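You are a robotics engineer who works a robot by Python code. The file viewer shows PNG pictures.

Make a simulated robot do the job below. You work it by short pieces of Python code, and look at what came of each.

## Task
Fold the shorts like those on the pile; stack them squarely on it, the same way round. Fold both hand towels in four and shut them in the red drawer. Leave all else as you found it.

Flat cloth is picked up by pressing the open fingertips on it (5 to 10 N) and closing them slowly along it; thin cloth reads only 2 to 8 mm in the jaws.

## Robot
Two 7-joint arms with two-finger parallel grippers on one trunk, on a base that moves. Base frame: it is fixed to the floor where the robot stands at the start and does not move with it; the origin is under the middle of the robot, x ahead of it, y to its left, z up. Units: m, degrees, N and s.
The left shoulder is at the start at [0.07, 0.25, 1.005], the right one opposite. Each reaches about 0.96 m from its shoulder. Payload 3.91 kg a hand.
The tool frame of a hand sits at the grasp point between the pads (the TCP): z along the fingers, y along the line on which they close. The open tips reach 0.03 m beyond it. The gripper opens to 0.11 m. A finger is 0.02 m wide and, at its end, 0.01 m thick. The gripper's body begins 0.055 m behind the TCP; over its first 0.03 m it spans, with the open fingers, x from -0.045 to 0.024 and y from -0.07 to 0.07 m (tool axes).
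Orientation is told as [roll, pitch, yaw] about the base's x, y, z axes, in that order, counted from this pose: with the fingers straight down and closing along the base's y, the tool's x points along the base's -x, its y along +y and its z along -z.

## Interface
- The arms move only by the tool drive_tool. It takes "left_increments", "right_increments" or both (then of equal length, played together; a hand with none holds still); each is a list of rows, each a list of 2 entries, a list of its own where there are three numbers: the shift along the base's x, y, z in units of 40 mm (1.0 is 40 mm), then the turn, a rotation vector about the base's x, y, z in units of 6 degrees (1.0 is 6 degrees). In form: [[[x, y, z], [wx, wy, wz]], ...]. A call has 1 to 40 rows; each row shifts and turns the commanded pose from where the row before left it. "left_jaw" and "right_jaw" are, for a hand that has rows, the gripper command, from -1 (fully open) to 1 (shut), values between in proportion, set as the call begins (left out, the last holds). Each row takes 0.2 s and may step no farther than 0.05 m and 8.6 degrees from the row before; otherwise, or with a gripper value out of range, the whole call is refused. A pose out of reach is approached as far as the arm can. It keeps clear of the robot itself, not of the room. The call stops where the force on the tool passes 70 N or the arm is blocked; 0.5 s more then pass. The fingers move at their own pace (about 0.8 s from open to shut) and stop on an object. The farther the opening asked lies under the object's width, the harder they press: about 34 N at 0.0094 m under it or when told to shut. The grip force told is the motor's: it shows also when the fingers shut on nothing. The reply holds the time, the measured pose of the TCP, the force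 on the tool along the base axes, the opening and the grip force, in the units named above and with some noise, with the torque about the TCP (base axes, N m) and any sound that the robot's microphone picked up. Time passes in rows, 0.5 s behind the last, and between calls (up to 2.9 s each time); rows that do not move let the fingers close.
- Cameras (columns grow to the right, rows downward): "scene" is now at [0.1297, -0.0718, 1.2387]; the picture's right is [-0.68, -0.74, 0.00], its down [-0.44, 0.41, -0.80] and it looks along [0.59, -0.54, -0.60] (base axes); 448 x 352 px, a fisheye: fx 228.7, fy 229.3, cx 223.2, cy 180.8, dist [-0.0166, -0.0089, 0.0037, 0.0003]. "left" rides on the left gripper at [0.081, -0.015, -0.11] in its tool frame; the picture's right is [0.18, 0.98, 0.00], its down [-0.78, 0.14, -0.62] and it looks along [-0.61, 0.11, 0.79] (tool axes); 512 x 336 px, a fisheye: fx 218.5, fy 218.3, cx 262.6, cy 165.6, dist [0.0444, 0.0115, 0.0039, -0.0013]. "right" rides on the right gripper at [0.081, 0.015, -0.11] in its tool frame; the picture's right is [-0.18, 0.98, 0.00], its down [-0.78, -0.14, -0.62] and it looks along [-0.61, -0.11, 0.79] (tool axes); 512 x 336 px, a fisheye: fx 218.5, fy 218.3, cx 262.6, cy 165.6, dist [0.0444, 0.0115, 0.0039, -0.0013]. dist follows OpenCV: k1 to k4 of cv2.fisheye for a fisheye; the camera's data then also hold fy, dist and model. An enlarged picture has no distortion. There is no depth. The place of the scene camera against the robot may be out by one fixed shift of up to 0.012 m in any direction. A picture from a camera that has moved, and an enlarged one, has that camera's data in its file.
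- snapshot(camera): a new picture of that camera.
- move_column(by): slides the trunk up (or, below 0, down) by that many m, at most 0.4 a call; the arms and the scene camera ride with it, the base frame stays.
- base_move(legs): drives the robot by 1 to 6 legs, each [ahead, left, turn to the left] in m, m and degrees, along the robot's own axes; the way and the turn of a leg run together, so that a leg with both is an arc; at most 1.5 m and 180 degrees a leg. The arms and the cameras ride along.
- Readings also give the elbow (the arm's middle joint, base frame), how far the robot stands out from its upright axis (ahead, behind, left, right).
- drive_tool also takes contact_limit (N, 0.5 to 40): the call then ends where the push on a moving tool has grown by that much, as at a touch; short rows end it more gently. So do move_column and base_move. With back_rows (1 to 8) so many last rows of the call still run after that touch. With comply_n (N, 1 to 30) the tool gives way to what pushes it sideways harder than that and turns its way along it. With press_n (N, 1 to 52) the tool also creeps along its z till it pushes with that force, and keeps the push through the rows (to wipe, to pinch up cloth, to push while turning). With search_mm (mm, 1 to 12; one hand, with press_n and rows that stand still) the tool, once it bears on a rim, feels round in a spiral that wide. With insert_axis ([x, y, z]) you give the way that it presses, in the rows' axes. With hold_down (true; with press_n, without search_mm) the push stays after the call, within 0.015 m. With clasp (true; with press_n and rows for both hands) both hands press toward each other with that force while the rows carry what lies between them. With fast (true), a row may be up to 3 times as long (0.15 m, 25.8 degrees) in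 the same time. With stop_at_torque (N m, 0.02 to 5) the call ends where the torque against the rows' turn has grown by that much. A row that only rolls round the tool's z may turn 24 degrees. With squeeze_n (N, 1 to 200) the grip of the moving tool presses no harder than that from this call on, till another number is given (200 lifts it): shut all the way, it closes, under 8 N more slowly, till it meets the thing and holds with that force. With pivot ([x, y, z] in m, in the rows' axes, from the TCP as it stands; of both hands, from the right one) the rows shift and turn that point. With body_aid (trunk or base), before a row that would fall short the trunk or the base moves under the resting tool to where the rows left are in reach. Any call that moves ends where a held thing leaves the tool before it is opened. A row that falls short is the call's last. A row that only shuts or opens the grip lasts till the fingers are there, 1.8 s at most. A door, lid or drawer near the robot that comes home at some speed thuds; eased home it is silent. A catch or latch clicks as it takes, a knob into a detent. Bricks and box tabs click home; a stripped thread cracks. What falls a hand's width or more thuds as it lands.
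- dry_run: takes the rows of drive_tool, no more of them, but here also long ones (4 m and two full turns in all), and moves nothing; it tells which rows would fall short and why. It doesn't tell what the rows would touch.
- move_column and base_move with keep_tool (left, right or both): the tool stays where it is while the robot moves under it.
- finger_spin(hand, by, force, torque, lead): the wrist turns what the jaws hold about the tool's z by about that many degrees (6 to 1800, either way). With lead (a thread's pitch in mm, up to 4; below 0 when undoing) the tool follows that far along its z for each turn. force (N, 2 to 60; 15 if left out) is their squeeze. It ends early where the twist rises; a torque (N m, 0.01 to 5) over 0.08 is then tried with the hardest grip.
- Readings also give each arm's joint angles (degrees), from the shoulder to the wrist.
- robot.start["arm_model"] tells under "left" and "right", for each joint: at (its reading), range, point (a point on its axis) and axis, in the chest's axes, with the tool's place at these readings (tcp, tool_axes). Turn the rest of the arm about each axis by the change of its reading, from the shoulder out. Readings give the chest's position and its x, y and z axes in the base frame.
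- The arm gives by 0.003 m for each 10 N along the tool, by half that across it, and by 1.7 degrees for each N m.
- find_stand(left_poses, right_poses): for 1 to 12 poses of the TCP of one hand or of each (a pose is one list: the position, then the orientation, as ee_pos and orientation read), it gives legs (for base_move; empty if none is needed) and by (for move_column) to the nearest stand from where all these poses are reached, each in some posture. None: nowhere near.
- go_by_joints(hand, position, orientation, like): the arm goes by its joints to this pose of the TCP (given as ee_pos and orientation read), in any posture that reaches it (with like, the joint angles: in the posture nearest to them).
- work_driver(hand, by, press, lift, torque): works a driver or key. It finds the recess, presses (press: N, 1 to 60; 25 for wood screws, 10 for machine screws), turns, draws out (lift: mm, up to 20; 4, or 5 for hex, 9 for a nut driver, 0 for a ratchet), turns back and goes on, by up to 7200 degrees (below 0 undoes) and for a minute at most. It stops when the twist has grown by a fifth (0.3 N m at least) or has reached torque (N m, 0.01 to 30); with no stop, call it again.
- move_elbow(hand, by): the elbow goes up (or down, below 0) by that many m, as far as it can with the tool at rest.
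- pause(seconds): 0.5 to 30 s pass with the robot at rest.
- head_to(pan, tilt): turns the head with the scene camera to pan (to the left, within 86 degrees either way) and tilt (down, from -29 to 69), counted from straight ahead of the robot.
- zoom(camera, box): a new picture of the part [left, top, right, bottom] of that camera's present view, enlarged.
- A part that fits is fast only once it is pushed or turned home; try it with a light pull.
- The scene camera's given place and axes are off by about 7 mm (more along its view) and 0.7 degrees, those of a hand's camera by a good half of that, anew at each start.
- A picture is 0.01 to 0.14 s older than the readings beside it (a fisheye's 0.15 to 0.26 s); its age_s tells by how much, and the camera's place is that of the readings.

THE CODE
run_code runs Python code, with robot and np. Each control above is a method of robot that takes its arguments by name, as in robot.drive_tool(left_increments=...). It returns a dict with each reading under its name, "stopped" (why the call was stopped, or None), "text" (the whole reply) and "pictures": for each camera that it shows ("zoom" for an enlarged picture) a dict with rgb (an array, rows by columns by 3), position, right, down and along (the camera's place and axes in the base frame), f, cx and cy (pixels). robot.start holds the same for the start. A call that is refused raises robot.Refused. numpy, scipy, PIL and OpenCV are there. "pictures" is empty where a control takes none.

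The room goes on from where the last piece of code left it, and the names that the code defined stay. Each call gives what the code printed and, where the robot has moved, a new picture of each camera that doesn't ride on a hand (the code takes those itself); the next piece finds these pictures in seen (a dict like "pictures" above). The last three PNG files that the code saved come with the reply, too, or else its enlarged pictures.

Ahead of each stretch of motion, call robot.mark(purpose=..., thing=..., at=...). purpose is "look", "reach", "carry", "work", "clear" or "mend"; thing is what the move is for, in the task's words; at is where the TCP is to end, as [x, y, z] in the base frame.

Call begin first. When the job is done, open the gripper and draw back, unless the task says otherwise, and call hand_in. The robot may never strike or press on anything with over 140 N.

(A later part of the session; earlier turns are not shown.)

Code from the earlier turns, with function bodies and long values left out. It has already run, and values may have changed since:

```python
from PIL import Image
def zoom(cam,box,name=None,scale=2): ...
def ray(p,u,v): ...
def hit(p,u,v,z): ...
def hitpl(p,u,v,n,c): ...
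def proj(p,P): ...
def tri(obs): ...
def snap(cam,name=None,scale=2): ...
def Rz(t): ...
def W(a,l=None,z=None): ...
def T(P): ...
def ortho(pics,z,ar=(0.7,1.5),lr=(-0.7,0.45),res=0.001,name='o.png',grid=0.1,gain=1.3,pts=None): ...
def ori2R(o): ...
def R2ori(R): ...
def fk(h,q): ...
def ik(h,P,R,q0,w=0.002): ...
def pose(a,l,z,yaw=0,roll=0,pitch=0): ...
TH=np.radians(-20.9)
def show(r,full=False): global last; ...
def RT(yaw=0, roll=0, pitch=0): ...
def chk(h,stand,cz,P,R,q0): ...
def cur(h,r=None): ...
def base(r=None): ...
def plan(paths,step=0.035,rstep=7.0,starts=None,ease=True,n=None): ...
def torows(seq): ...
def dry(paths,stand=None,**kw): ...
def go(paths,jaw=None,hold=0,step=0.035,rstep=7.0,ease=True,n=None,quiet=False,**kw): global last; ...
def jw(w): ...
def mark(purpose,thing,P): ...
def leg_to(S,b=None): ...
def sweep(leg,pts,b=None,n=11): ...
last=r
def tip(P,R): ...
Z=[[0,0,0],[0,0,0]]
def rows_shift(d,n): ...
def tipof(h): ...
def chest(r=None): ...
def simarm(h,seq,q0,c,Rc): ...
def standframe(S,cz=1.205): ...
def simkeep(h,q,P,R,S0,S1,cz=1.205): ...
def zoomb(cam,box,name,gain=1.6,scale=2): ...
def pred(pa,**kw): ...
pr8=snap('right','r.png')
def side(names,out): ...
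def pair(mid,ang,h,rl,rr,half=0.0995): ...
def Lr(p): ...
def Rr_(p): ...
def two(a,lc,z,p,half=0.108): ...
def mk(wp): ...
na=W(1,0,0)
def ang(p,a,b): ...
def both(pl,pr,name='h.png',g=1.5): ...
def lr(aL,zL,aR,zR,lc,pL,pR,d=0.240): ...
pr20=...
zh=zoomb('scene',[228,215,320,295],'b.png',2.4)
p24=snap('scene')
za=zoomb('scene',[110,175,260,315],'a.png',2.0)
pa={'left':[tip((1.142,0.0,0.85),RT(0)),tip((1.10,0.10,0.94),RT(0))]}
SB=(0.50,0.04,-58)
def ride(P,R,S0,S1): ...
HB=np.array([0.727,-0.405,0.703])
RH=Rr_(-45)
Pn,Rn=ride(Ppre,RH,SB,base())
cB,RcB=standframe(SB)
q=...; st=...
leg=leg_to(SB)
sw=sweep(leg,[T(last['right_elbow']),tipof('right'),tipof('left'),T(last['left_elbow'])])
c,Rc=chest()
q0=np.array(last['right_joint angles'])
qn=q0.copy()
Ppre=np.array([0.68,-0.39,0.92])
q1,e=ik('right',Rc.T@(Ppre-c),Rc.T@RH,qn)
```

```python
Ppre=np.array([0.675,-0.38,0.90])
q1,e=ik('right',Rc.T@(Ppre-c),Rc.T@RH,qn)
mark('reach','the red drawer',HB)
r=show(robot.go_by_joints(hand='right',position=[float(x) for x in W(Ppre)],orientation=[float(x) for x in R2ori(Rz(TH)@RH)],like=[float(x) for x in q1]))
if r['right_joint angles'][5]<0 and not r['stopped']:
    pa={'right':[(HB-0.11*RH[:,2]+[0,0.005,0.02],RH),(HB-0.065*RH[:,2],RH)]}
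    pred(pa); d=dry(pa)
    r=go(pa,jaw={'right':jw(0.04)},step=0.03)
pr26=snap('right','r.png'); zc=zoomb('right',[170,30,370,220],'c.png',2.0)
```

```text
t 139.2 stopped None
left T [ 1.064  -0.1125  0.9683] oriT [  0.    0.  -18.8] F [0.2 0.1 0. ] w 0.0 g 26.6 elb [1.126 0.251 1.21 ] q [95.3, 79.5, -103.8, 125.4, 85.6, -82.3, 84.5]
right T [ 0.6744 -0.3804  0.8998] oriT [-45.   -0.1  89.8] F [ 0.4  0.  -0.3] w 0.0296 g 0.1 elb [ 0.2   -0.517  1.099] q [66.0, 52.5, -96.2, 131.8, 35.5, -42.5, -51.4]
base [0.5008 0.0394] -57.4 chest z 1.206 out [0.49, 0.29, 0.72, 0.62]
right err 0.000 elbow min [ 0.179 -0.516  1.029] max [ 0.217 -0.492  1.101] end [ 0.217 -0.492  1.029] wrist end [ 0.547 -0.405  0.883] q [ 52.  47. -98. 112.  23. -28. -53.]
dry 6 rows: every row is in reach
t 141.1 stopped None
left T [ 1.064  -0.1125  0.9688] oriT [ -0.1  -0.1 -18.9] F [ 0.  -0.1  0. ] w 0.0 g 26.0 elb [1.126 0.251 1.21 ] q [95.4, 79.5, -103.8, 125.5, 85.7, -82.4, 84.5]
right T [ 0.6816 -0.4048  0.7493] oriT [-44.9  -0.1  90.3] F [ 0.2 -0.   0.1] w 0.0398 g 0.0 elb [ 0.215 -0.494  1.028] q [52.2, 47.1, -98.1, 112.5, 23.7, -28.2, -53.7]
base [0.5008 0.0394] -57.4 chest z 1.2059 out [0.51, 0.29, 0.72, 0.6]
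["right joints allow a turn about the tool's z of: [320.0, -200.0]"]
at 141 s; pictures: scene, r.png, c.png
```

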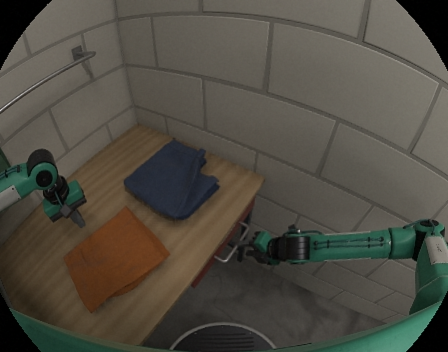

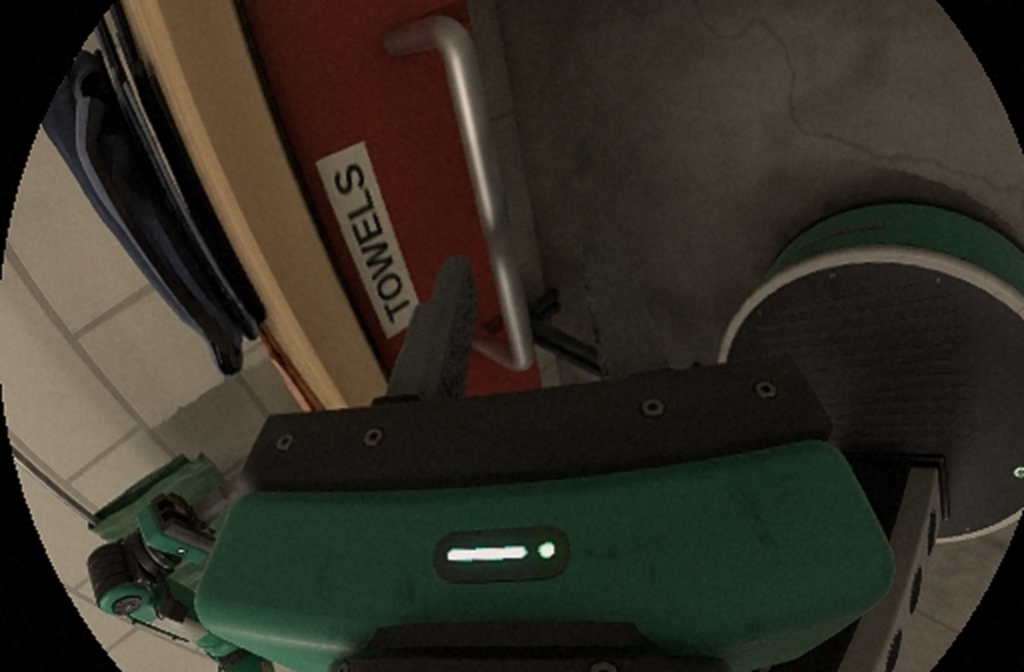

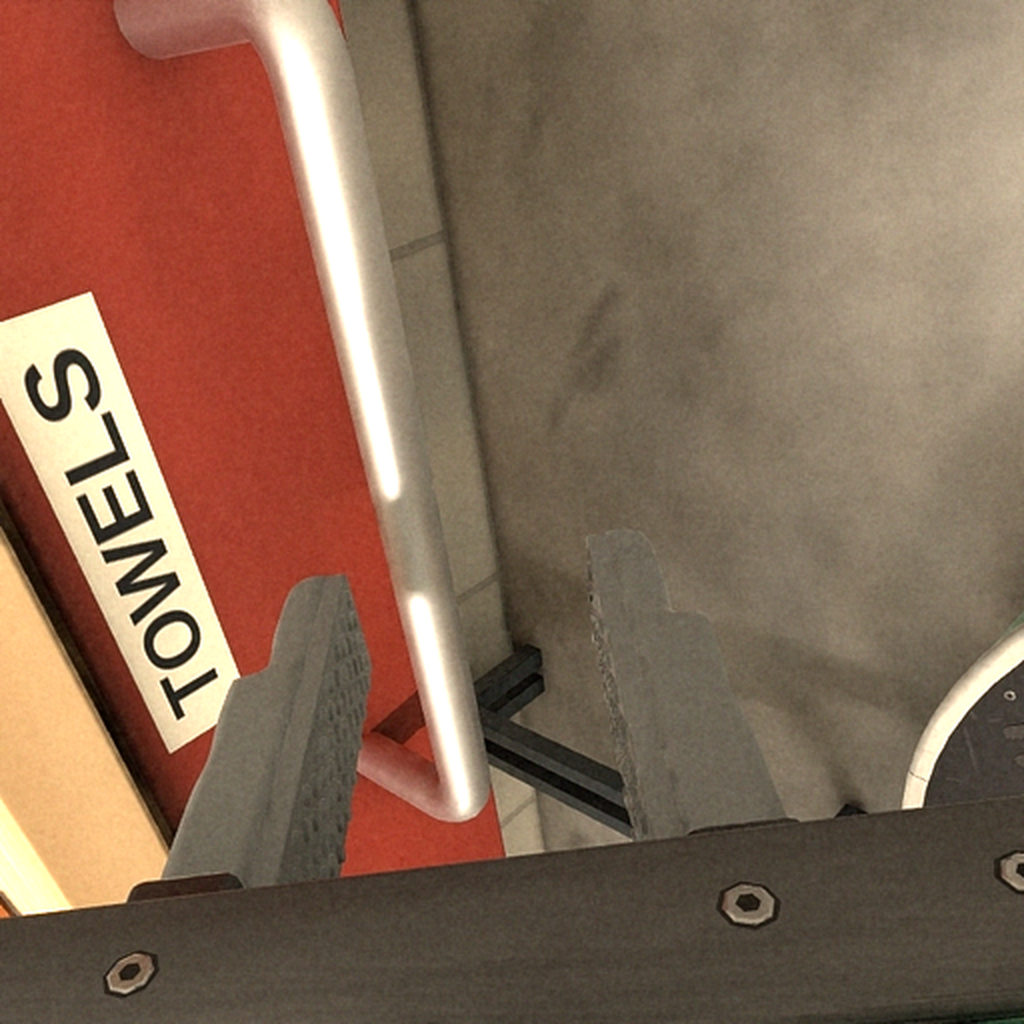

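```python
XR,e1=tri([(pr26,448/2,32/2),(pr8,178/2,108/2)]); XL,e2=tri([(pr26,522/2,362/2),(pr8,397/2,36/2)]); XR,XL=T(XR),T(XL); print(XR,e1,XL,e2)
XR2,e1=tri([(pr26,448/2,32/2),(zh,680/2,262/2)]); XL2,e2=tri([(pr26,522/2,362/2),(zh,428/2,497/2)]); print(T(XR2),e1,T(XL2),e2)
HB=(XR+XL)/2; print(HB)
assert np.linalg.norm(HB-[0.727,-0.408,0.703])<0.015
pa={'right':[(HB-0.010*RH[:,2],RH)]}
r=go(pa,step=0.02,quiet=True)
r=show(robot.drive_tool(right_increments=[Z]*4,right_jaw=1,squeeze_n=200,comply_n=4))
if 0.005<r['right_width']<0.02:
    mark('work','the red drawer',HB-[0.2,0,0])
    rw=rows_shift((-0.005,0,0),1)+rows_shift((-0.012,0,0),1)+rows_shift((-0.16,0,0),8)+rows_shift((-0.012,0,0),1)
    r=show(robot.drive_tool(right_increments=rw,comply_n=6))
p27=snap('scene','s.png',3); pr27=snap('right','r.png')
```

```text
[ 0.7238 -0.4893  0.7196] [0.0032, 0.0032] [ 0.7306 -0.3336  0.7177] [0.0026, 0.0026]
[ 0.7301 -0.4871  0.7109] [0.0071, 0.0071] [ 0.7313 -0.329   0.7133] [0.0056, 0.0056]
[ 0.7272 -0.4114  0.7187]
Traceback (most recent call last):
  File "code65", line 5, in <module>
    assert np.linalg.norm(HB-[0.727,-0.408,0.703])<0.015
           ^^^^^^^^^^^^^^^^^^^^^^^^^^^^^^^^^^^^^^^^^^^^^
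AssertionError
at 141 s; pictures: none, as the robot has not moved
```

```python
b1=T(hitpl(zc,405/2,480/2,na,0.729)); print(b1)
HB=np.array([0.729,-0.408,b1[2]])
assert abs(b1[2]-0.716)<0.008
pa={'right':[(HB-0.04*RH[:,2],RH),(HB-0.010*RH[:,2],RH)]}
r=go(pa,step=0.02,quiet=True)
r=show(robot.drive_tool(right_increments=[Z]*4,right_jaw=1,squeeze_n=200,comply_n=4))
if 0.005<r['right_width']<0.02:
    mark('work','the red drawer',HB-[0.2,0,0])
    rw=rows_shift((-0.005,0,0),1)+rows_shift((-0.012,0,0),1)+rows_shift((-0.16,0,0),8)+rows_shift((-0.012,0,0),1)
    r=show(robot.drive_tool(right_increments=rw,comply_n=6))
p27=snap('scene','s.png',3); pr27=snap('right','r.png')
```

```text
[ 0.729  -0.4189  0.7147]
t 143.3 stopped None
left T [ 1.0644 -0.1123  0.9685] oriT [ -0.1   0.  -18.8] F [ 0.1 -0.1 -0.1] w 0.0 g 26.6 elb [1.126 0.251 1.21 ] q [95.4, 79.5, -103.8, 125.4, 85.7, -82.4, 84.5]
right T [ 0.7239 -0.4077  0.7234] oriT [-45.2   0.2  89.8] F [ 2.9 -0.1  3.3] w 0.0121 g 34.0 elb [ 0.257 -0.491  1.004] q [50.9, 40.3, -97.1, 105.0, 22.8, -27.7, -53.1]
base [0.5009 0.0395] -57.4 chest z 1.206 out [0.53, 0.29, 0.72, 0.56]
["right joints allow a turn about the tool's z of: [300.0, -200.0]"]
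t 146.0 stopped None
left T [ 1.065  -0.1118  0.9682] oriT [ -0.1   0.  -18.8] F [ 0.1 -0.1  0.1] w 0.0 g 26.5 elb [1.126 0.251 1.21 ] q [95.4, 79.5, -103.8, 125.4, 85.7, -82.4, 84.4]
right T [ 0.5394 -0.4049  0.7234] oriT [-45.7  -0.1  89.9] F [13.6  5.7  1. ] w 0.0121 g 33.4 elb [ 0.096 -0.445  1.063] q [40.5, 65.0, -95.9, 117.1, 12.5, -15.1, -53.6]
base [0.5009 0.0395] -57.4 chest z 1.206 out [0.49, 0.29, 0.72, 0.68]
["right joints allow a turn about the tool's z of: [330.0, -190.0]"]
at 146 s; pictures: scene, s.png, r.png
```

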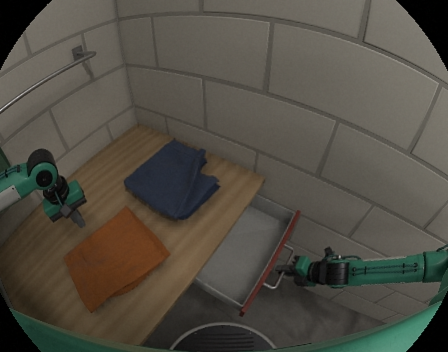

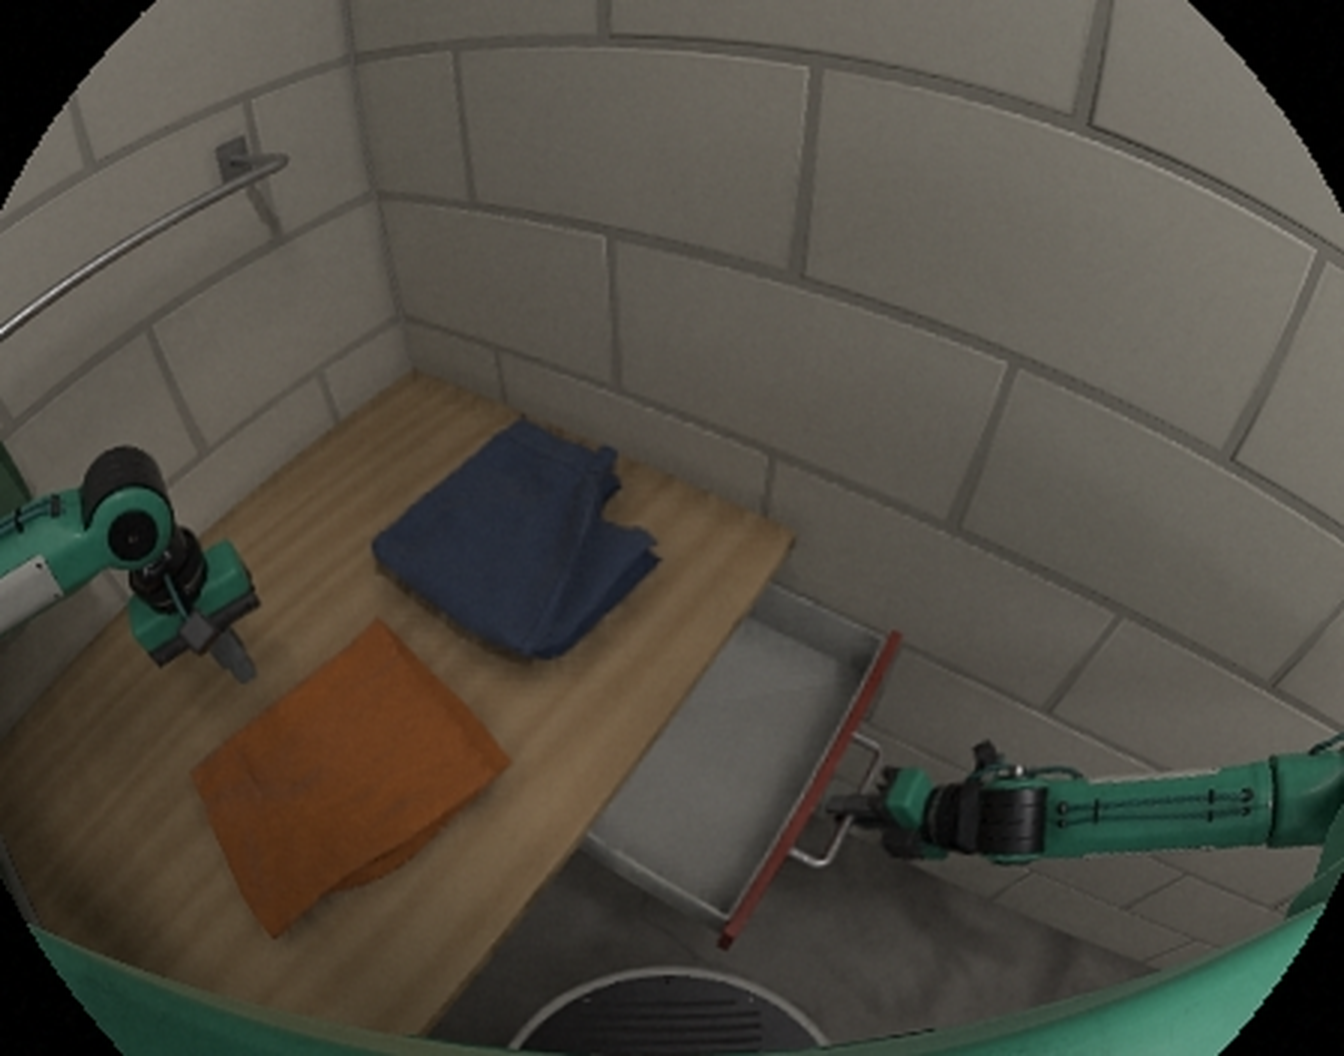

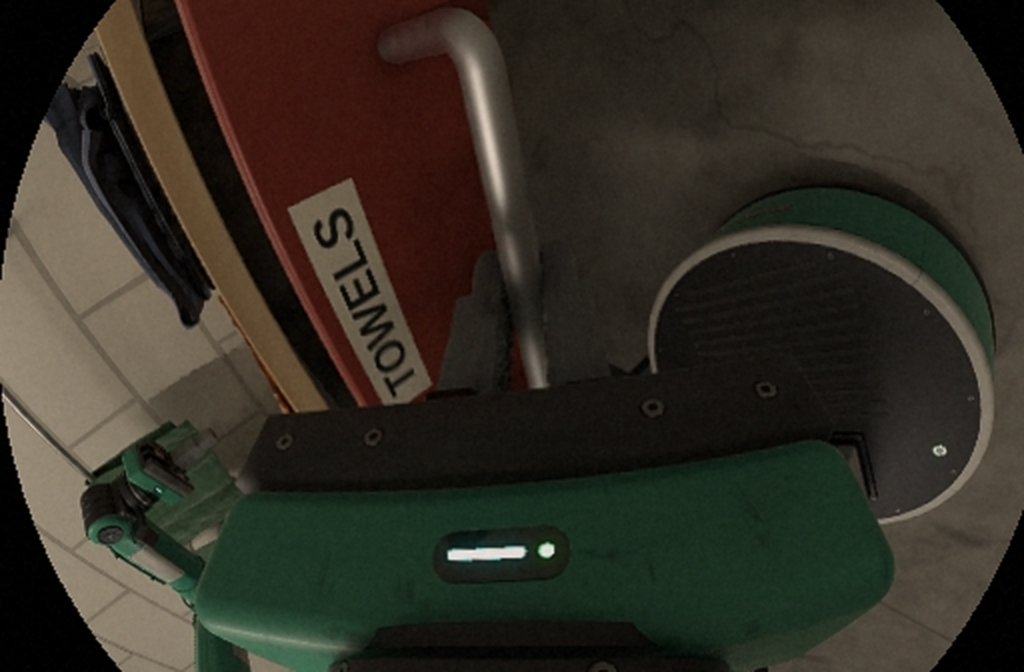

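```python
mark('work','the red drawer',(0.385,-0.402,0.723))
r=show(robot.drive_tool(right_increments=rows_shift((-0.155,0.004,0),16),comply_n=6,contact_limit=13))
p28=snap('scene','s.png',3); zd=zoomb('scene',[185,175,345,345],'a.png',2.0)
```

```text
t 152.7 stopped None
left T [ 1.0644 -0.1129  0.9686] oriT [  0.    0.  -18.8] F [0.1 0.  0. ] w 0.0 g 26.1 elb [1.126 0.251 1.21 ] q [95.4, 79.5, -103.8, 125.4, 85.7, -82.4, 84.5]
right T [ 0.383  -0.4035  0.7232] oriT [-45.5   0.3  89.6] F [14.2 -5.6 -0.1] w 0.0121 g 33.9 elb [ 0.002 -0.374  1.135] q [-0.5, 82.3, -62.5, 117.3, 0.9, 2.6, -52.3]
base [0.5008 0.0394] -57.4 chest z 1.206 out [0.49, 0.29, 0.72, 0.72]
["right joints allow a turn about the tool's z of: [290.0, -200.0]"]
at 153 s; pictures: scene, s.png, a.png
```

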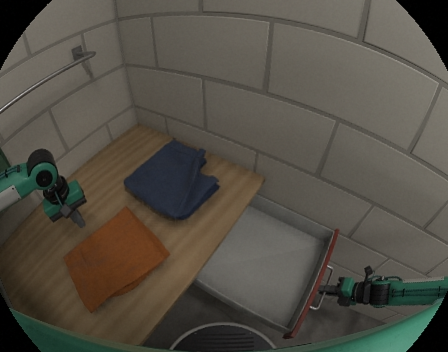

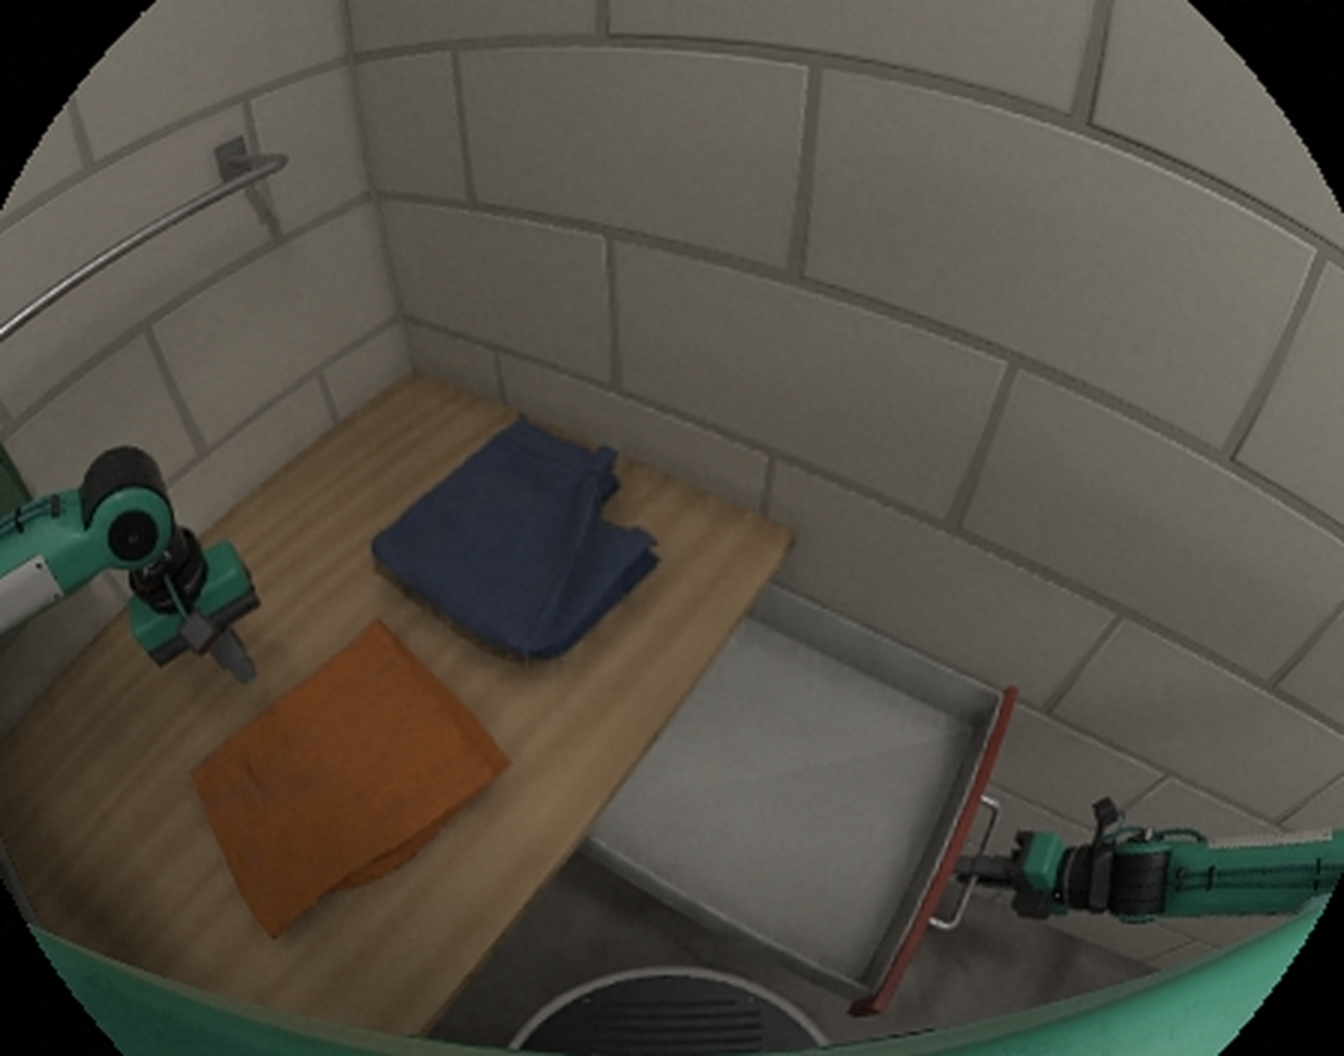

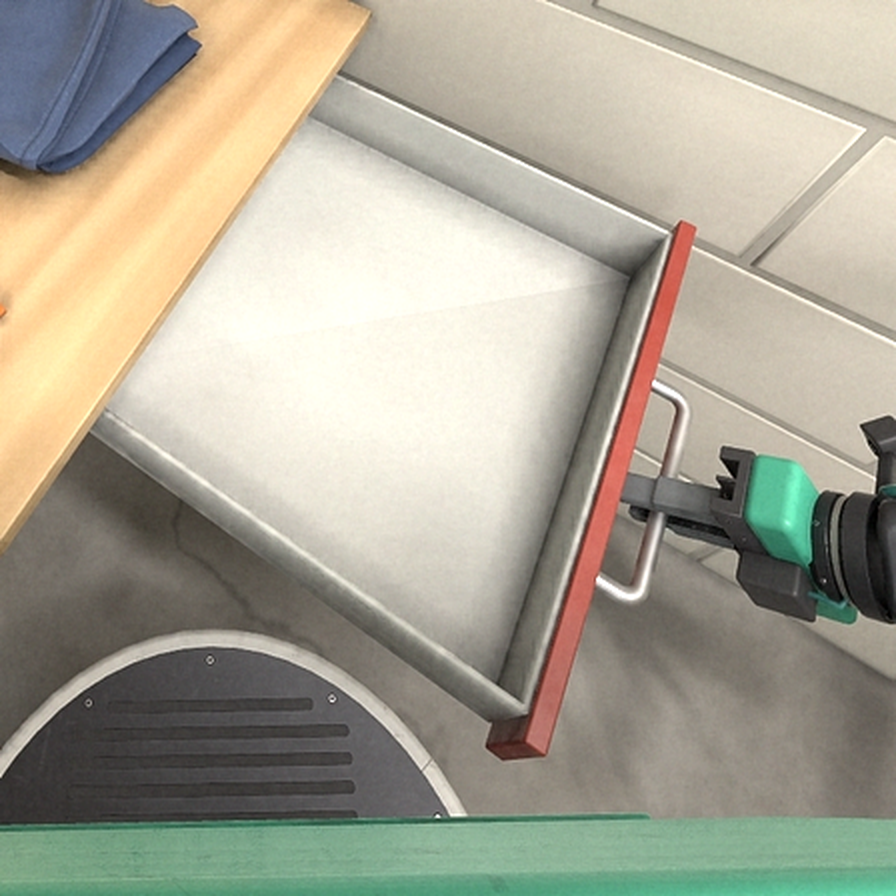

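```python
for zt_ in (0.745,0.755,0.765):
    A=T(hit(zd,668/2,235/2,zt_)); Bq=T(hit(zd,522/2,712/2,zt_))
    fl=T(hitpl(zd,630/2,277/2,W(0,1,0),A[1]))
    print(zt_,'right top',A,'left top',Bq,'floor corner',fl,'right top far',T(hit(zd,335/2,78/2,zt_)),'left far',T(hit(zd,108/2,410/2,zt_)),'red',T(hit(zd,695/2,227/2,zt_+0.008)),T(hit(zd,545/2,755/2,zt_+0.008)))
print('handle',T(hit(zd,632/2,592/2,0.715)),T(hit(zd,684/2,400/2,0.715)),'table edge',T(hit(zd,108/2,385/2,0.8)))
zt2=zoomb('scene',[55,195,180,320],'a.png',2.0); pl28=snap('left','l.png')
ortho([p28,zt2],0.805,name='o1.png',ar=(0.78,1.2),lr=(-0.33,0.12),res=0.0008,gain=2.0,grid=0.05)
ortho([pl28],0.805,name='o2.png',ar=(0.78,1.2),lr=(-0.33,0.12),res=0.0008,gain=1.4,grid=0.05)
side(['o1.png','o2.png'],'o.png')
for n in ('a.png','l.png','o.png'): Image.open(n).save(n)
```

```text
0.745 right top [ 0.4375 -0.5975  0.745 ] left top [ 0.4366 -0.2131  0.745 ] floor corner [ 0.4395 -0.5975  0.6601] right top far [ 0.7624 -0.596   0.745 ] left far [ 0.7608 -0.2168  0.745 ] red [ 0.4213 -0.612   0.753 ] [ 0.4201 -0.1995  0.753 ]
0.755 right top [ 0.4396 -0.5899  0.755 ] left top [ 0.4388 -0.2111  0.755 ] floor corner [ 0.4416 -0.5899  0.6714] right top far [ 0.7597 -0.5884  0.755 ] left far [ 0.7582 -0.2148  0.755 ] red [ 0.4236 -0.604   0.763 ] [ 0.4225 -0.1977  0.763 ]
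0.765 right top [ 0.4418 -0.5822  0.765 ] left top [ 0.4409 -0.2092  0.765 ] floor corner [ 0.4437 -0.5822  0.6826] right top far [ 0.757  -0.5808  0.765 ] left far [ 0.7555 -0.2128  0.765 ] red [ 0.426  -0.5961  0.773 ] [ 0.425 -0.196  0.773]
handle [ 0.3873 -0.3237  0.715 ] [ 0.386  -0.4775  0.715 ] table edge [ 0.7565 -0.2194  0.8   ]
at 153 s; pictures: a.png, l.png, o.png
```

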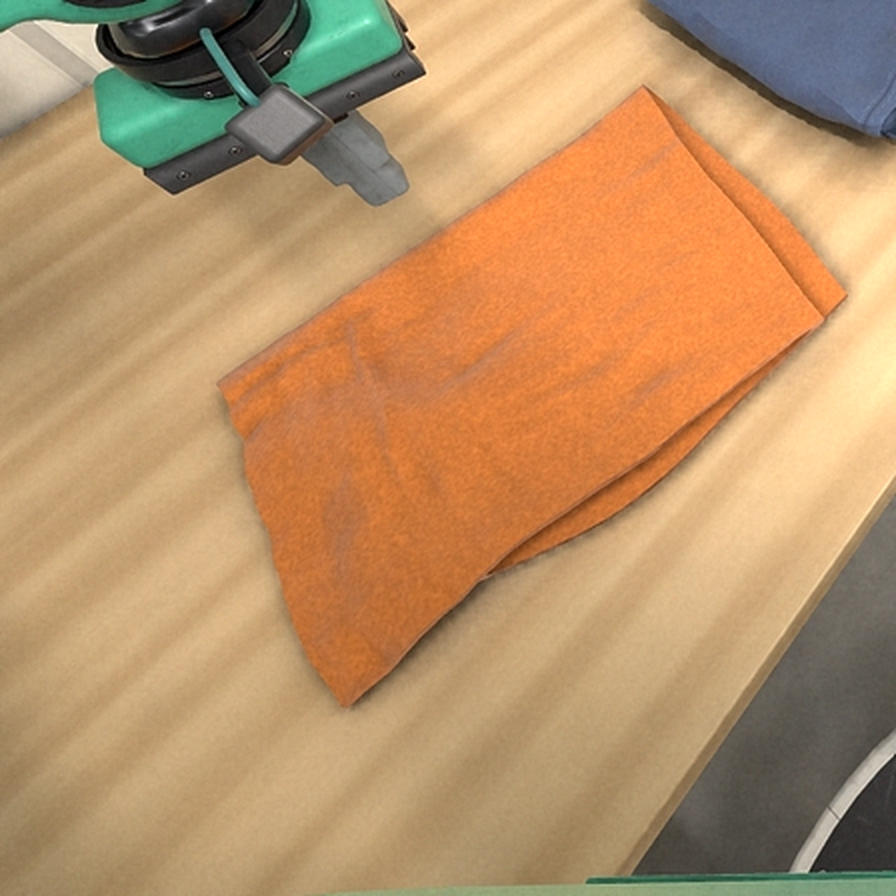

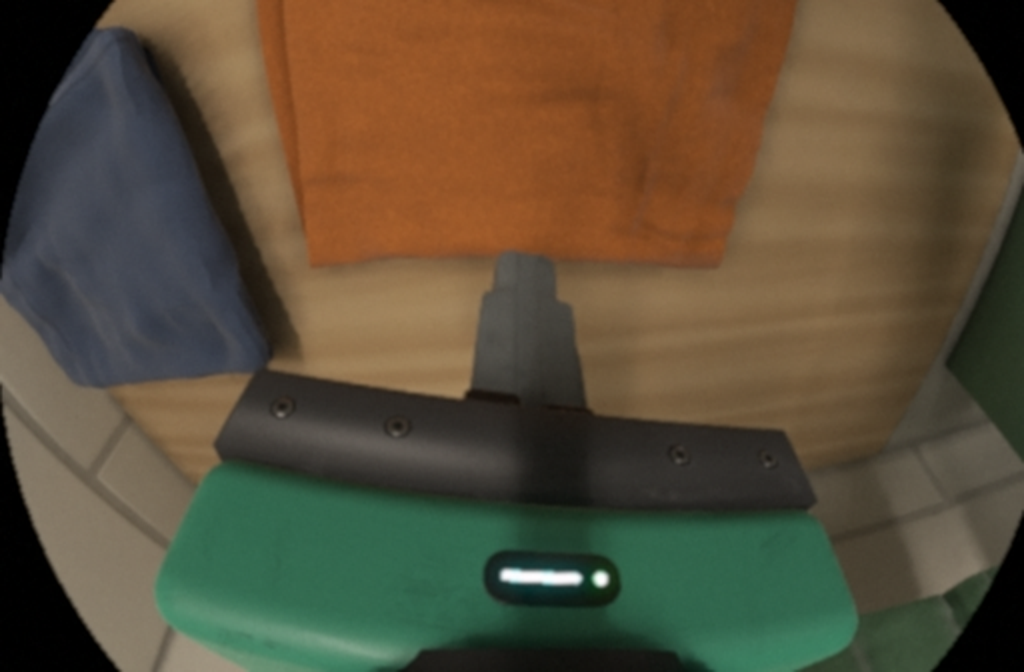

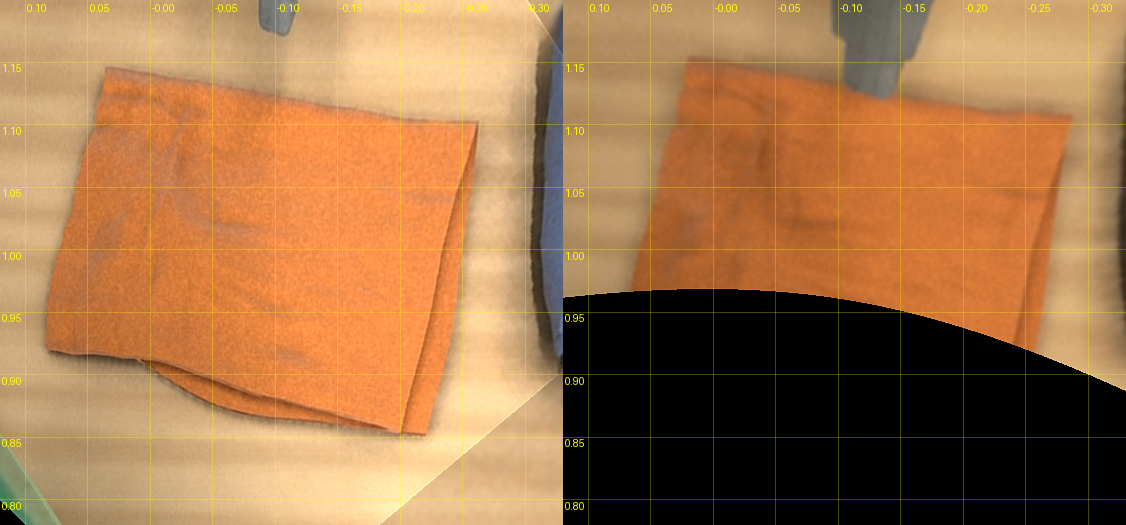

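```python
r=show(robot.drive_tool(right_increments=rows_shift((-0.03,0.0,0),4),comply_n=6,contact_limit=13))
P,R=cur('right'); TRV=0.7239-P[0]; print('travel',TRV)
def pair2(mid,yaw,z,lean,half=0.0875):
    u=np.array([np.cos(np.radians(yaw)),np.sin(np.radians(yaw)),0]); m=np.array([mid[0],mid[1],z])
    Rt=Rz(np.radians(yaw))@RT(0,-lean)      # lean>0: hand to the left of the tips
    return tip(m+half*u,Rt),tip(m-half*u,Rt)
MID=(1.0115,-0.109); YW=-11.6
hov=pair2(MID,YW,0.835,0); Pl,Rl=cur('left')
appr=[((Pl,Rl),(P-0.045*R[:,2],R)),(tip((1.085,-0.115,0.92),RT(-16)),tip((0.50,-0.38,0.92),RT(65,0,-30))),(tip((1.10,-0.125,0.89),RT(-13)),tip((0.78,-0.24,0.95),RT(15,0,-5))),hov]
DA=0.595
carry=[pair2(MID,YW,0.808,0),pair2(MID,YW,0.96,0),pair2((0.80,-0.22),-8,0.99,5),pair2((DA,-0.45),0,0.93,20),pair2((DA,-0.57),0,0.80,25),pair2((DA,-0.435),0,0.695,30)]
pred(mk(appr),step=0.045,ease=False); pred(mk(appr+carry),step=0.06,ease=False); d=dry(mk(appr)); d=dry(mk(appr+carry))
```

```text
t 154.2 stopped None
left T [ 1.0642 -0.1128  0.9687] oriT [  0.    0.  -18.8] F [0.1 0.  0.1] w 0.0 g 26.8 elb [1.126 0.251 1.21 ] q [95.4, 79.5, -103.8, 125.4, 85.7, -82.4, 84.5]
right T [ 0.3527 -0.4027  0.7228] oriT [-45.3   0.4  89.4] F [13.3 -5.5 -1. ] w 0.0121 g 34.3 elb [-0.008 -0.364  1.151] q [-20.0, 84.3, -44.8, 116.2, 10.1, 6.4, -63.0]
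base [0.5008 0.0394] -57.4 chest z 1.2059 out [0.49, 0.29, 0.72, 0.72]
["right joints allow a turn about the tool's z of: [270.0, -190.0]"]
travel 0.3712423330127009
left err 0.000 elbow min [1.13  0.216 1.189] max [1.139 0.248 1.209] end [1.139 0.216 1.189] wrist end [ 1.097 -0.127  1.055] q [  86.   74. -109.  115.   79.  -69.   89.]
right err 0.028 elbow min [-0.005 -0.477  0.969] max [ 0.64  -0.331  1.274] end [ 0.64  -0.333  1.028] wrist end [ 0.922 -0.095  1.055] q [ 61. -21. -90.  81.  61. -95.  55.]
left err 0.000 elbow min [ 0.93  -0.227  1.035] max [1.151 0.248 1.239] end [ 0.98  -0.162  1.035] wrist end [ 0.683 -0.325  0.886] q [  66.    8. -113.   95.   30.  -58.  169.]
right err 0.028 elbow min [-0.005 -0.552  0.967] max [ 0.665 -0.317  1.273] end [ 0.221 -0.5    1.042] wrist end [ 0.508 -0.325  0.886] q [  56.   47. -113.  123.   16.  -86.   40.]
dry 29 rows: right hand would fall short: row 8, 9, 10, 11, 12, 13, 14, 15, 16, 17, 18, 19, 20, 21, 22, 23, 24, 25, 26, 27, 28 (row 8: joint 4 at its end (1 is at the shoulder); short by 0.013 m and 1.0 degrees; the last pose is in reach with the trunk moved by -0.1 m; with body_aid the robot looks for a place from which the rows are in reach)
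dry 65 rows: right hand would fall short: row 5, 6, 7, 8, 9, 10, 11, 12, 13, 14, 15, 16, 17, 18, 19, 20, 21, 22, 23, 24, 25, 26, 27, 28, 29, 30, 31, 32, 33, 34, 35, 36, 37, 38, 39, 40 (row 5: joint 4 at its end (1 is at the shoulder); short by 0.008 m and 1.0 degrees; another posture of the arm reaches the last pose; with body_aid the robot looks for a place from which the rows are in reach)
at 154 s; pictures: scene
```

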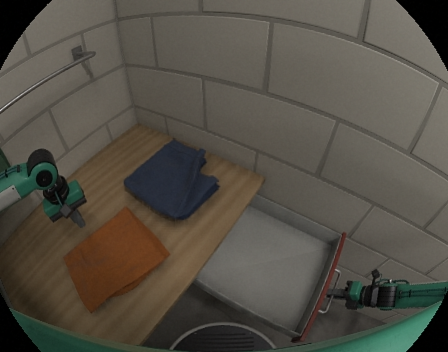

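```python
DA=0.58
carry=[pair2(MID,YW,0.96,0),pair2((0.80,-0.22),-8,0.99,5),pair2((DA,-0.45),0,0.93,20),pair2((DA,-0.57),0,0.80,25),pair2((DA,-0.435),0,0.695,30)]
green=[pair2((DA,-0.30),0,0.93,-15),pair2((DA,-0.245),0,0.80,-20),pair2((DA,-0.375),0,0.695,-30)]
for S,cz in [((0.46,0.05,-50),1.205),((0.44,0.03,-45),1.205),((0.42,0.0,-45),1.205),((0.46,0.02,-42),1.205),((0.42,0.05,-50),1.205),((0.50,0.04,-47),1.205)]:
    print(S); c,Rc=standframe(S,cz)
    for i,h in enumerate(('left','right')):
        st=pair2(MID,YW,0.808,0)[i]; q,e=ik(h,Rc.T@(st[0]-c),Rc.T@st[1],np.array([82,65,-105,110,75,-72,90.] if h=='left' else [72,-5,-95,85,68,-88,50.])); s='pick q2 %.0f q4 %.0f e %.3f'%(q[1],q[3],e)
        for w in (carry,green):
            seq=plan({h:[x[i] for x in w]},starts={h:st},step=0.07,ease=False)[h]; o=simarm(h,seq[::2]+[seq[-1]],q,c,Rc); q=o[-1][0]; st=seq[-1]
            Q=np.array([x[0] for x in o]); s+=' | err %.3f q2 %.0f q4 %.0f..%.0f q6 %.0f q7 %.0f elb_l %.3f end %s'%(max(x[1] for x in o),Q[:,1].min(),Q[:,3].min(),Q[:,3].max(),Q[:,5].min(),Q[:,6].max(),min(x[2][3][1] for x in o),o[-1][2][3].round(2))
        print('  ',h,s)
```

```text
(0.46, 0.05, -50)
   left pick q2 62 q4 101 e 0.000 | err 0.000 q2 -9 q4 67..121 q6 -85 q7 159 elb_l -0.187 end [ 0.94 -0.11  1.02] | err 0.000 q2 -14 q4 50..105 q6 -95 q7 159 elb_l -0.184 end [ 0.83 -0.18  1.03]
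   right pick q2 -19 q4 73 e 0.000 | err 0.021 q2 -19 q4 73..142 q6 -109 q7 70 elb_l -0.562 end [ 0.2  -0.5   1.02] | err 0.018 q2 52 q4 108..142 q6 -97 q7 38 elb_l -0.531 end [ 0.15 -0.49  1.03]
(0.44, 0.03, -45)
   left pick q2 57 q4 97 e 0.000 | err 0.000 q2 -11 q4 67..119 q6 -85 q7 155 elb_l -0.176 end [ 0.92 -0.09  1.02] | err 0.000 q2 -17 q4 50..105 q6 -95 q7 155 elb_l -0.178 end [ 0.81 -0.18  1.03]
   right pick q2 -18 q4 72 e 0.000 | err 0.034 q2 -18 q4 72..142 q6 -110 q7 74 elb_l -0.592 end [ 0.21 -0.54  1.01] | err 0.034 q2 53 q4 112..142 q6 -101 q7 42 elb_l -0.566 end [ 0.15 -0.51  1.02]
(0.42, 0.0, -45)
   left pick q2 60 q4 96 e 0.000 | err 0.000 q2 -5 q4 75..122 q6 -85 q7 154 elb_l -0.185 end [ 0.93 -0.09  1.02] | err 0.000 q2 -10 q4 60..110 q6 -95 q7 154 elb_l -0.188 end [ 0.83 -0.19  1.03]
   right pick q2 -21 q4 68 e 0.009 | err 0.032 q2 -21 q4 68..142 q6 -101 q7 77 elb_l -0.628 end [ 0.27 -0.59  1.03] | err 0.035 q2 45 q4 114..142 q6 -99 q7 54 elb_l -0.614 end [ 0.15 -0.56  1.02]
(0.46, 0.02, -42)
   left pick q2 54 q4 98 e 0.000 | err 0.000 q2 -15 q4 66..119 q6 -85 q7 156 elb_l -0.180 end [ 0.93 -0.1   1.02] | err 0.000 q2 -21 q4 49..104 q6 -95 q7 156 elb_l -0.179 end [ 0.82 -0.18  1.03]
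   right pick q2 -13 q4 79 e 0.000 | err 0.060 q2 -14 q4 79..142 q6 -113 q7 80 elb_l -0.605 end [ 0.22 -0.54  1.01] | err 0.058 q2 57 q4 116..142 q6 -104 q7 42 elb_l -0.571 end [ 0.15 -0.51  1.02]
(0.42, 0.05, -50)
   left pick q2 61 q4 95 e 0.000 | err 0.000 q2 -5 q4 67..118 q6 -85 q7 154 elb_l -0.174 end [ 0.92 -0.09  1.02] | err 0.000 q2 -11 q4 50..105 q6 -95 q7 154 elb_l -0.177 end [ 0.81 -0.18  1.04]
   right pick q2 -21 q4 67 e 0.013 | err 0.013 q2 -21 q4 67..141 q6 -96 q7 67 elb_l -0.567 end [ 0.24 -0.54  1.06] | err 0.000 q2 43 q4 105..141 q6 -89 q7 49 elb_l -0.557 end [ 0.17 -0.53  1.07]
(0.5, 0.04, -47)
   left pick q2 58 q4 106 e 0.000 | err 0.000 q2 -16 q4 65..123 q6 -85 q7 162 elb_l -0.196 end [ 0.95 -0.13  1.02] | err 0.000 q2 -21 q4 48..104 q6 -95 q7 162 elb_l -0.188 end [ 0.84 -0.19  1.03]
   right pick q2 -12 q4 85 e 0.000 | err 0.058 q2 -13 q4 85..142 q6 -113 q7 77 elb_l -0.576 end [ 0.19 -0.49  1.02] | err 0.051 q2 60 q4 113..142 q6 -99 q7 36 elb_l -0.523 end [ 0.15 -0.47  1.03]
at 154 s; pictures: none, as the robot has not moved
```

```python
SC=(0.505,0.04,-46)
for S in [(0.50,0.10,-70),(0.52,0.10,-75),(0.48,0.08,-68),(0.50,0.13,-75),(0.52,0.07,-72)]:
    print(S); c,Rc=standframe(SC); cD,RcD=standframe(S)
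    for i,h in enumerate(('left','right')):
        st=pair2((0.97,-0.13),YW,1.03,0)[i]; q,e=ik(h,Rc.T@(st[0]-c),Rc.T@st[1],np.array([95,60,-95,115,90,-90,95.] if h=='left' else [90,-2,-85,90,85,-100,50.]))
        st=ride(st[0],st[1],SC,S); s='start %s e %.3f'%(st[0].round(2),e)
        for w in ([pair2((DA,-0.50),0,0.94,15),pair2((DA,-0.57),0,0.80,20),pair2((DA,-0.435),0,0.695,30)],green):
            seq=plan({h:[x[i] for x in w]},starts={h:st},step=0.07,ease=False)[h]; o=simarm(h,seq[::2]+[seq[-1]],q,cD,RcD); q=o[-1][0]; st=seq[-1]
            Q=np.array([x[0] for x in o]); s+=' | err %.3f q2 %.0f q4 %.0f..%.0f q6 %.0f q7 %.0f elb_l %.3f end %s'%(max(x[1] for x in o),Q[:,1].min(),Q[:,3].min(),Q[:,3].max(),Q[:,5].min(),Q[:,6].max(),min(x[2][3][1] for x in o),o[-1][2][3].round(2))
        print('  ',h,s)
P,R=cur('right')
out={'right':[(P-0.045*R[:,2],R),tip((0.39,-0.46,0.85),RT(80,0,-35)),tip((0.57,-0.49,0.92),RT(40,0,-15)),tip((0.76,-0.36,0.94),RT(-5,0,0))]}
pred(out,step=0.045,ease=False); d=dry(out)
```

```text
(0.5, 0.1, -70)
   left start [ 0.93 -0.3   1.06] e 0.000 | err 0.000 q2 7 q4 73..115 q6 -92 q7 170 elb_l -0.241 end [ 0.97 -0.17  1.03] | err 0.000 q2 3 q4 60..110 q6 -95 q7 170 elb_l -0.220 end [ 0.88 -0.22  1.03]
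   right start [ 0.78 -0.19  1.06] e 0.000 | err 0.000 q2 -6 q4 100..123 q6 -100 q7 74 elb_l -0.454 end [ 0.16 -0.39  1.03] | err 0.000 q2 38 q4 90..130 q6 -92 q7 22 elb_l -0.414 end [ 0.16 -0.39  1.02]
(0.52, 0.1, -75)
   left start [ 0.91 -0.33  1.06] e 0.000 | err 0.000 q2 11 q4 76..115 q6 -92 q7 170 elb_l -0.263 end [ 0.99 -0.18  1.  ] | err 0.000 q2 9 q4 65..113 q6 -99 q7 170 elb_l -0.231 end [ 0.91 -0.23  1.01]
   right start [ 0.78 -0.22  1.06] e 0.000 | err 0.000 q2 -6 q4 97..120 q6 -100 q7 74 elb_l -0.436 end [ 0.15 -0.36  1.03] | err 0.000 q2 34 q4 87..128 q6 -92 q7 18 elb_l -0.390 end [ 0.17 -0.37  1.02]
(0.48, 0.08, -68)
   left start [ 0.92 -0.3   1.06] e 0.000 | err 0.000 q2 8 q4 75..115 q6 -92 q7 170 elb_l -0.240 end [ 0.97 -0.17  1.03] | err 0.000 q2 5 q4 64..113 q6 -94 q7 170 elb_l -0.224 end [ 0.89 -0.22  1.03]
   right start [ 0.77 -0.2   1.06] e 0.000 | err 0.000 q2 -6 q4 102..125 q6 -101 q7 74 elb_l -0.481 end [ 0.16 -0.42  1.02] | err 0.000 q2 38 q4 93..132 q6 -93 q7 26 elb_l -0.449 end [ 0.15 -0.41  1.02]
(0.5, 0.13, -75)
   left start [ 0.89 -0.3   1.06] e 0.000 | err 0.000 q2 10 q4 69..115 q6 -92 q7 170 elb_l -0.235 end [ 0.97 -0.17  1.03] | err 0.000 q2 7 q4 58..109 q6 -94 q7 170 elb_l -0.217 end [ 0.88 -0.22  1.03]
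   right start [ 0.76 -0.19  1.06] e 0.000 | err 0.000 q2 -6 q4 90..116 q6 -100 q7 74 elb_l -0.406 end [ 0.15 -0.34  1.03] | err 0.000 q2 30 q4 80..122 q6 -92 q7 16 elb_l -0.369 end [ 0.18 -0.34  1.02]
(0.52, 0.07, -72)
   left start [ 0.93 -0.34  1.06] e 0.000 | err 0.000 q2 10 q4 81..116 q6 -92 q7 170 elb_l -0.276 end [ 0.99 -0.19  0.99] | err 0.000 q2 8 q4 69..116 q6 -101 q7 170 elb_l -0.238 end [ 0.92 -0.24  1.  ]
   right start [ 0.79 -0.23  1.06] e 0.000 | err 0.000 q2 -6 q4 102..126 q6 -100 q7 74 elb_l -0.477 end [ 0.16 -0.4   1.02] | err 0.000 q2 39 q4 95..134 q6 -93 q7 23 elb_l -0.430 end [ 0.16 -0.4   1.02]
right err 0.108 elbow min [-0.005 -0.528  1.151] max [ 0.317 -0.363  1.425] end [ 0.317 -0.528  1.345] wrist end [ 0.631 -0.409  1.189] q [-64. 145.  57. 124.  98. -47.  30.]
dry 22 rows: right hand would fall short: row 18, 19, 20, 21, 22 (row 18: joint 1, 2 at its end (1 is at the shoulder); short by 0.01 m and 2.0 degrees; another posture of the arm reaches the last pose; with body_aid the robot looks for a place from which the rows are in reach)
at 154 s; pictures: scene
```

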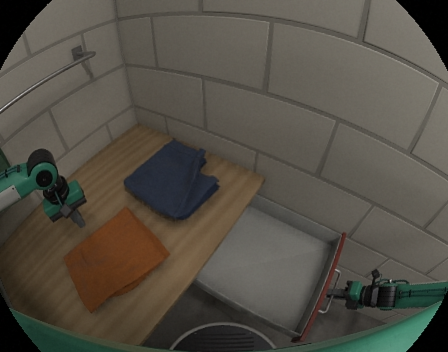

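```python
P,R=cur('right')
cands={
 'a':[(P-0.04*R[:,2],R),tip((0.355,-0.45,0.775),RT(90,0,-30)),tip((0.42,-0.49,0.805),RT(80,0,-15)),tip((0.60,-0.47,0.85),RT(35,0,-5)),tip((0.76,-0.36,0.94),RT(-8,0,0))],
 'b':[(P-0.035*R[:,2],R),tip((0.36,-0.43,0.785),RT(90,0,-40)),tip((0.48,-0.45,0.80),RT(90,0,-40)),tip((0.64,-0.44,0.85),RT(45,0,-20)),tip((0.76,-0.36,0.94),RT(-8,0,0))],
 'c':[(P-0.035*R[:,2],R),tip((0.355,-0.42,0.76),RT(90,0,-20)),tip((0.38,-0.45,0.795),RT(80,0,0)),tip((0.58,-0.45,0.83),RT(35,0,0)),tip((0.76,-0.36,0.94),RT(-8,0,0))]}
for k,w in cands.items():
    print(k); pred({'right':w},step=0.03,ease=False); d=dry({'right':w})
```

```text
a
right err 0.108 elbow min [-0.005 -0.53   1.151] max [ 0.317 -0.363  1.347] end [ 0.317 -0.528  1.345] wrist end [ 0.631 -0.409  1.189] q [-64. 145.  57. 124.  98. -47.  33.]
dry 22 rows: every row is in reach
b
right err 0.108 elbow min [-0.005 -0.531  1.151] max [ 0.317 -0.363  1.345] end [ 0.317 -0.528  1.345] wrist end [ 0.631 -0.409  1.189] q [-64. 145.  57. 124.  98. -47.  33.]
dry 25 rows: right hand would fall short: row 21, 22, 23, 24, 25 (row 21: joint 6, 7 at its end (1 is at the shoulder); short by 0.013 m and 4.0 degrees; another posture of the arm reaches the last pose; with body_aid the robot looks for a place from which the rows are in reach)
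c
right err 0.000 elbow min [-0.005 -0.49   0.917] max [ 0.441 -0.363  1.229] end [ 0.441 -0.49   1.023] wrist end [ 0.76 -0.36  1.16] q [  61.   16.  -65.  109.   67. -113.   33.]
dry 24 rows: every row is in reach
at 154 s; pictures: scene
```

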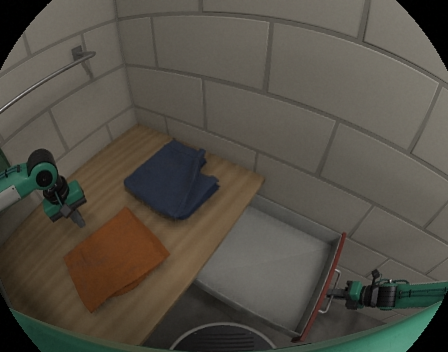

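```python
pa={'right':[(P-0.04*R[:,2],R),tip((0.35,-0.44,0.81),RT(90,0,-38))]}
d=dry(pa)
mark('clear','the red drawer',pa['right'][-1][0])
pl=plan(pa,step=0.025)
r=show(robot.drive_tool(right_increments=[Z]*2+torows(pl['right']),right_jaw=jw(0.045)))
SC=(0.505,0.04,-46)
hv=pair2(MID,YW,0.93,0)[1]
Pg,Rg=ride(hv[0]+[-0.05,-0.09,0],hv[1],SC,base()); print(Pg,R2ori(Rg))
c,Rc=chest(); q0=np.array(last['right_joint angles']); q1,e=ik('right',Rc.T@(Pg-c),Rc.T@Rg,np.array([82,5,-88,100,80,-95,60.])); print(q1.round(0),e)
for s in np.linspace(0,1,9):
    p,R_,pts=fk('right',q0+(q1-q0)*s); print((Rc@(p+0.03*R_[:,2])+c).round(2),(Rc@pts[3]+c).round(2))
```

```text
dry 5 rows: every row is in reach
t 157.6 stopped None
left T [ 1.0634 -0.1123  0.9691] oriT [  0.   -0.1 -18.9] F [-0.   0.1  0.1] w 0.0 g 26.2 elb [1.126 0.251 1.21 ] q [95.4, 79.5, -103.8, 125.3, 85.7, -82.4, 84.4]
right T [ 0.3255 -0.4396  0.8339] oriT [-37.8  -0.2  89.5] F [ 0.3  0.3 -0.1] w 0.0449 g 0.0 elb [ 0.061 -0.426  1.325] q [-29.3, 113.0, -37.4, 127.1, 59.7, 12.7, -94.6]
base [0.5007 0.0395] -57.4 chest z 1.2054 out [0.49, 0.29, 0.72, 0.7]
["right joints allow a turn about the tool's z of: [280.0, -190.0]"]
[ 0.8205 -0.2508  0.96  ] [  0.   0. -23.]
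[ 79.   4. -88. 104.  80. -93.  66.] 3.4152911896780734e-06
[ 0.34 -0.44  0.81] [ 0.06 -0.42  1.33]
[ 0.35 -0.45  0.78] [ 0.01 -0.39  1.25]
[ 0.4  -0.45  0.74] [ 0.   -0.38  1.16]
[ 0.49 -0.43  0.72] [ 0.03 -0.39  1.07]
[ 0.59 -0.41  0.74] [ 0.11 -0.42  1.01]
[ 0.69 -0.37  0.77] [ 0.21 -0.46  0.98]
[ 0.76 -0.32  0.82] [ 0.32 -0.49  0.99]
[ 0.8  -0.28  0.88] [ 0.43 -0.5   1.05]
[ 0.82 -0.25  0.93] [ 0.54 -0.49  1.13]
at 158 s; pictures: scene
```

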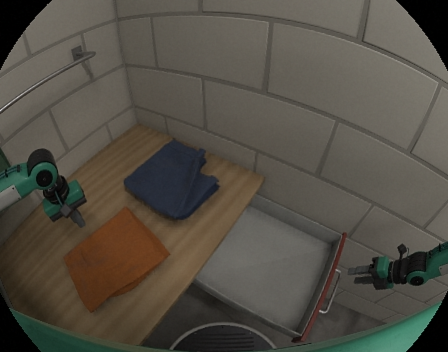

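```python
pk=ride(*pair2(MID,YW,0.808,0)[1],SC,base())
cands={'a':[tip((0.43,-0.49,0.82),RT(80,0,-15)),tip((0.60,-0.47,0.85),RT(35,0,-5)),tip((0.76,-0.34,0.93),RT(-12,0,0)),(Pg,Rg)],
       'c':[tip((0.40,-0.47,0.81),RT(80,0,0)),tip((0.58,-0.45,0.83),RT(35,0,0)),tip((0.74,-0.36,0.91),RT(-8,0,0)),(Pg,Rg)],
       'd':[tip((0.45,-0.52,0.84),RT(70,0,-10)),tip((0.62,-0.48,0.89),RT(25,0,0)),(Pg,Rg)]}
for k,w in cands.items():
    print(k); d=dry({'right':w},step=0.04); d=dry({'right':w+[pk]},step=0.04)
```

```text
a
dry 23 rows: right hand would fall short: row 16, 17, 18, 19, 20, 21, 22, 23 (row 16: joint 6, 7 at its end (1 is at the shoulder); short by 0.03 m and 6.0 degrees; another posture of the arm reaches the last pose; with body_aid the robot looks for a place from which the rows are in reach)
dry 28 rows: right hand would fall short: row 16, 17, 18, 19, 20, 21, 22, 23, 24 (row 16: joint 6, 7 at its end (1 is at the shoulder); short by 0.018 m and 4.0 degrees; another posture of the arm reaches the last pose; with body_aid the robot looks for a place from which the rows are in reach)
c
dry 25 rows: every row is in reach
dry 30 rows: every row is in reach
d
dry 22 rows: right hand would fall short: row 15, 16, 17, 18, 19, 20, 21, 22 (row 15: joint 6, 7 at its end (1 is at the shoulder); short by 0.006 m and 1.0 degrees; another posture of the arm reaches the last pose; with body_aid the robot looks for a place from which the rows are in reach)
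dry 27 rows: right hand would fall short: row 14, 15, 16, 17, 18, 19, 20, 21, 22, 23, 24, 25, 26, 27 (row 14: joint 1, 2 at its end (1 is at the shoulder); short by 0.016 m and 3.0 degrees; another posture of the arm reaches the last pose; with body_aid the robot looks for a place from which the rows are in reach)
at 158 s; pictures: scene
```

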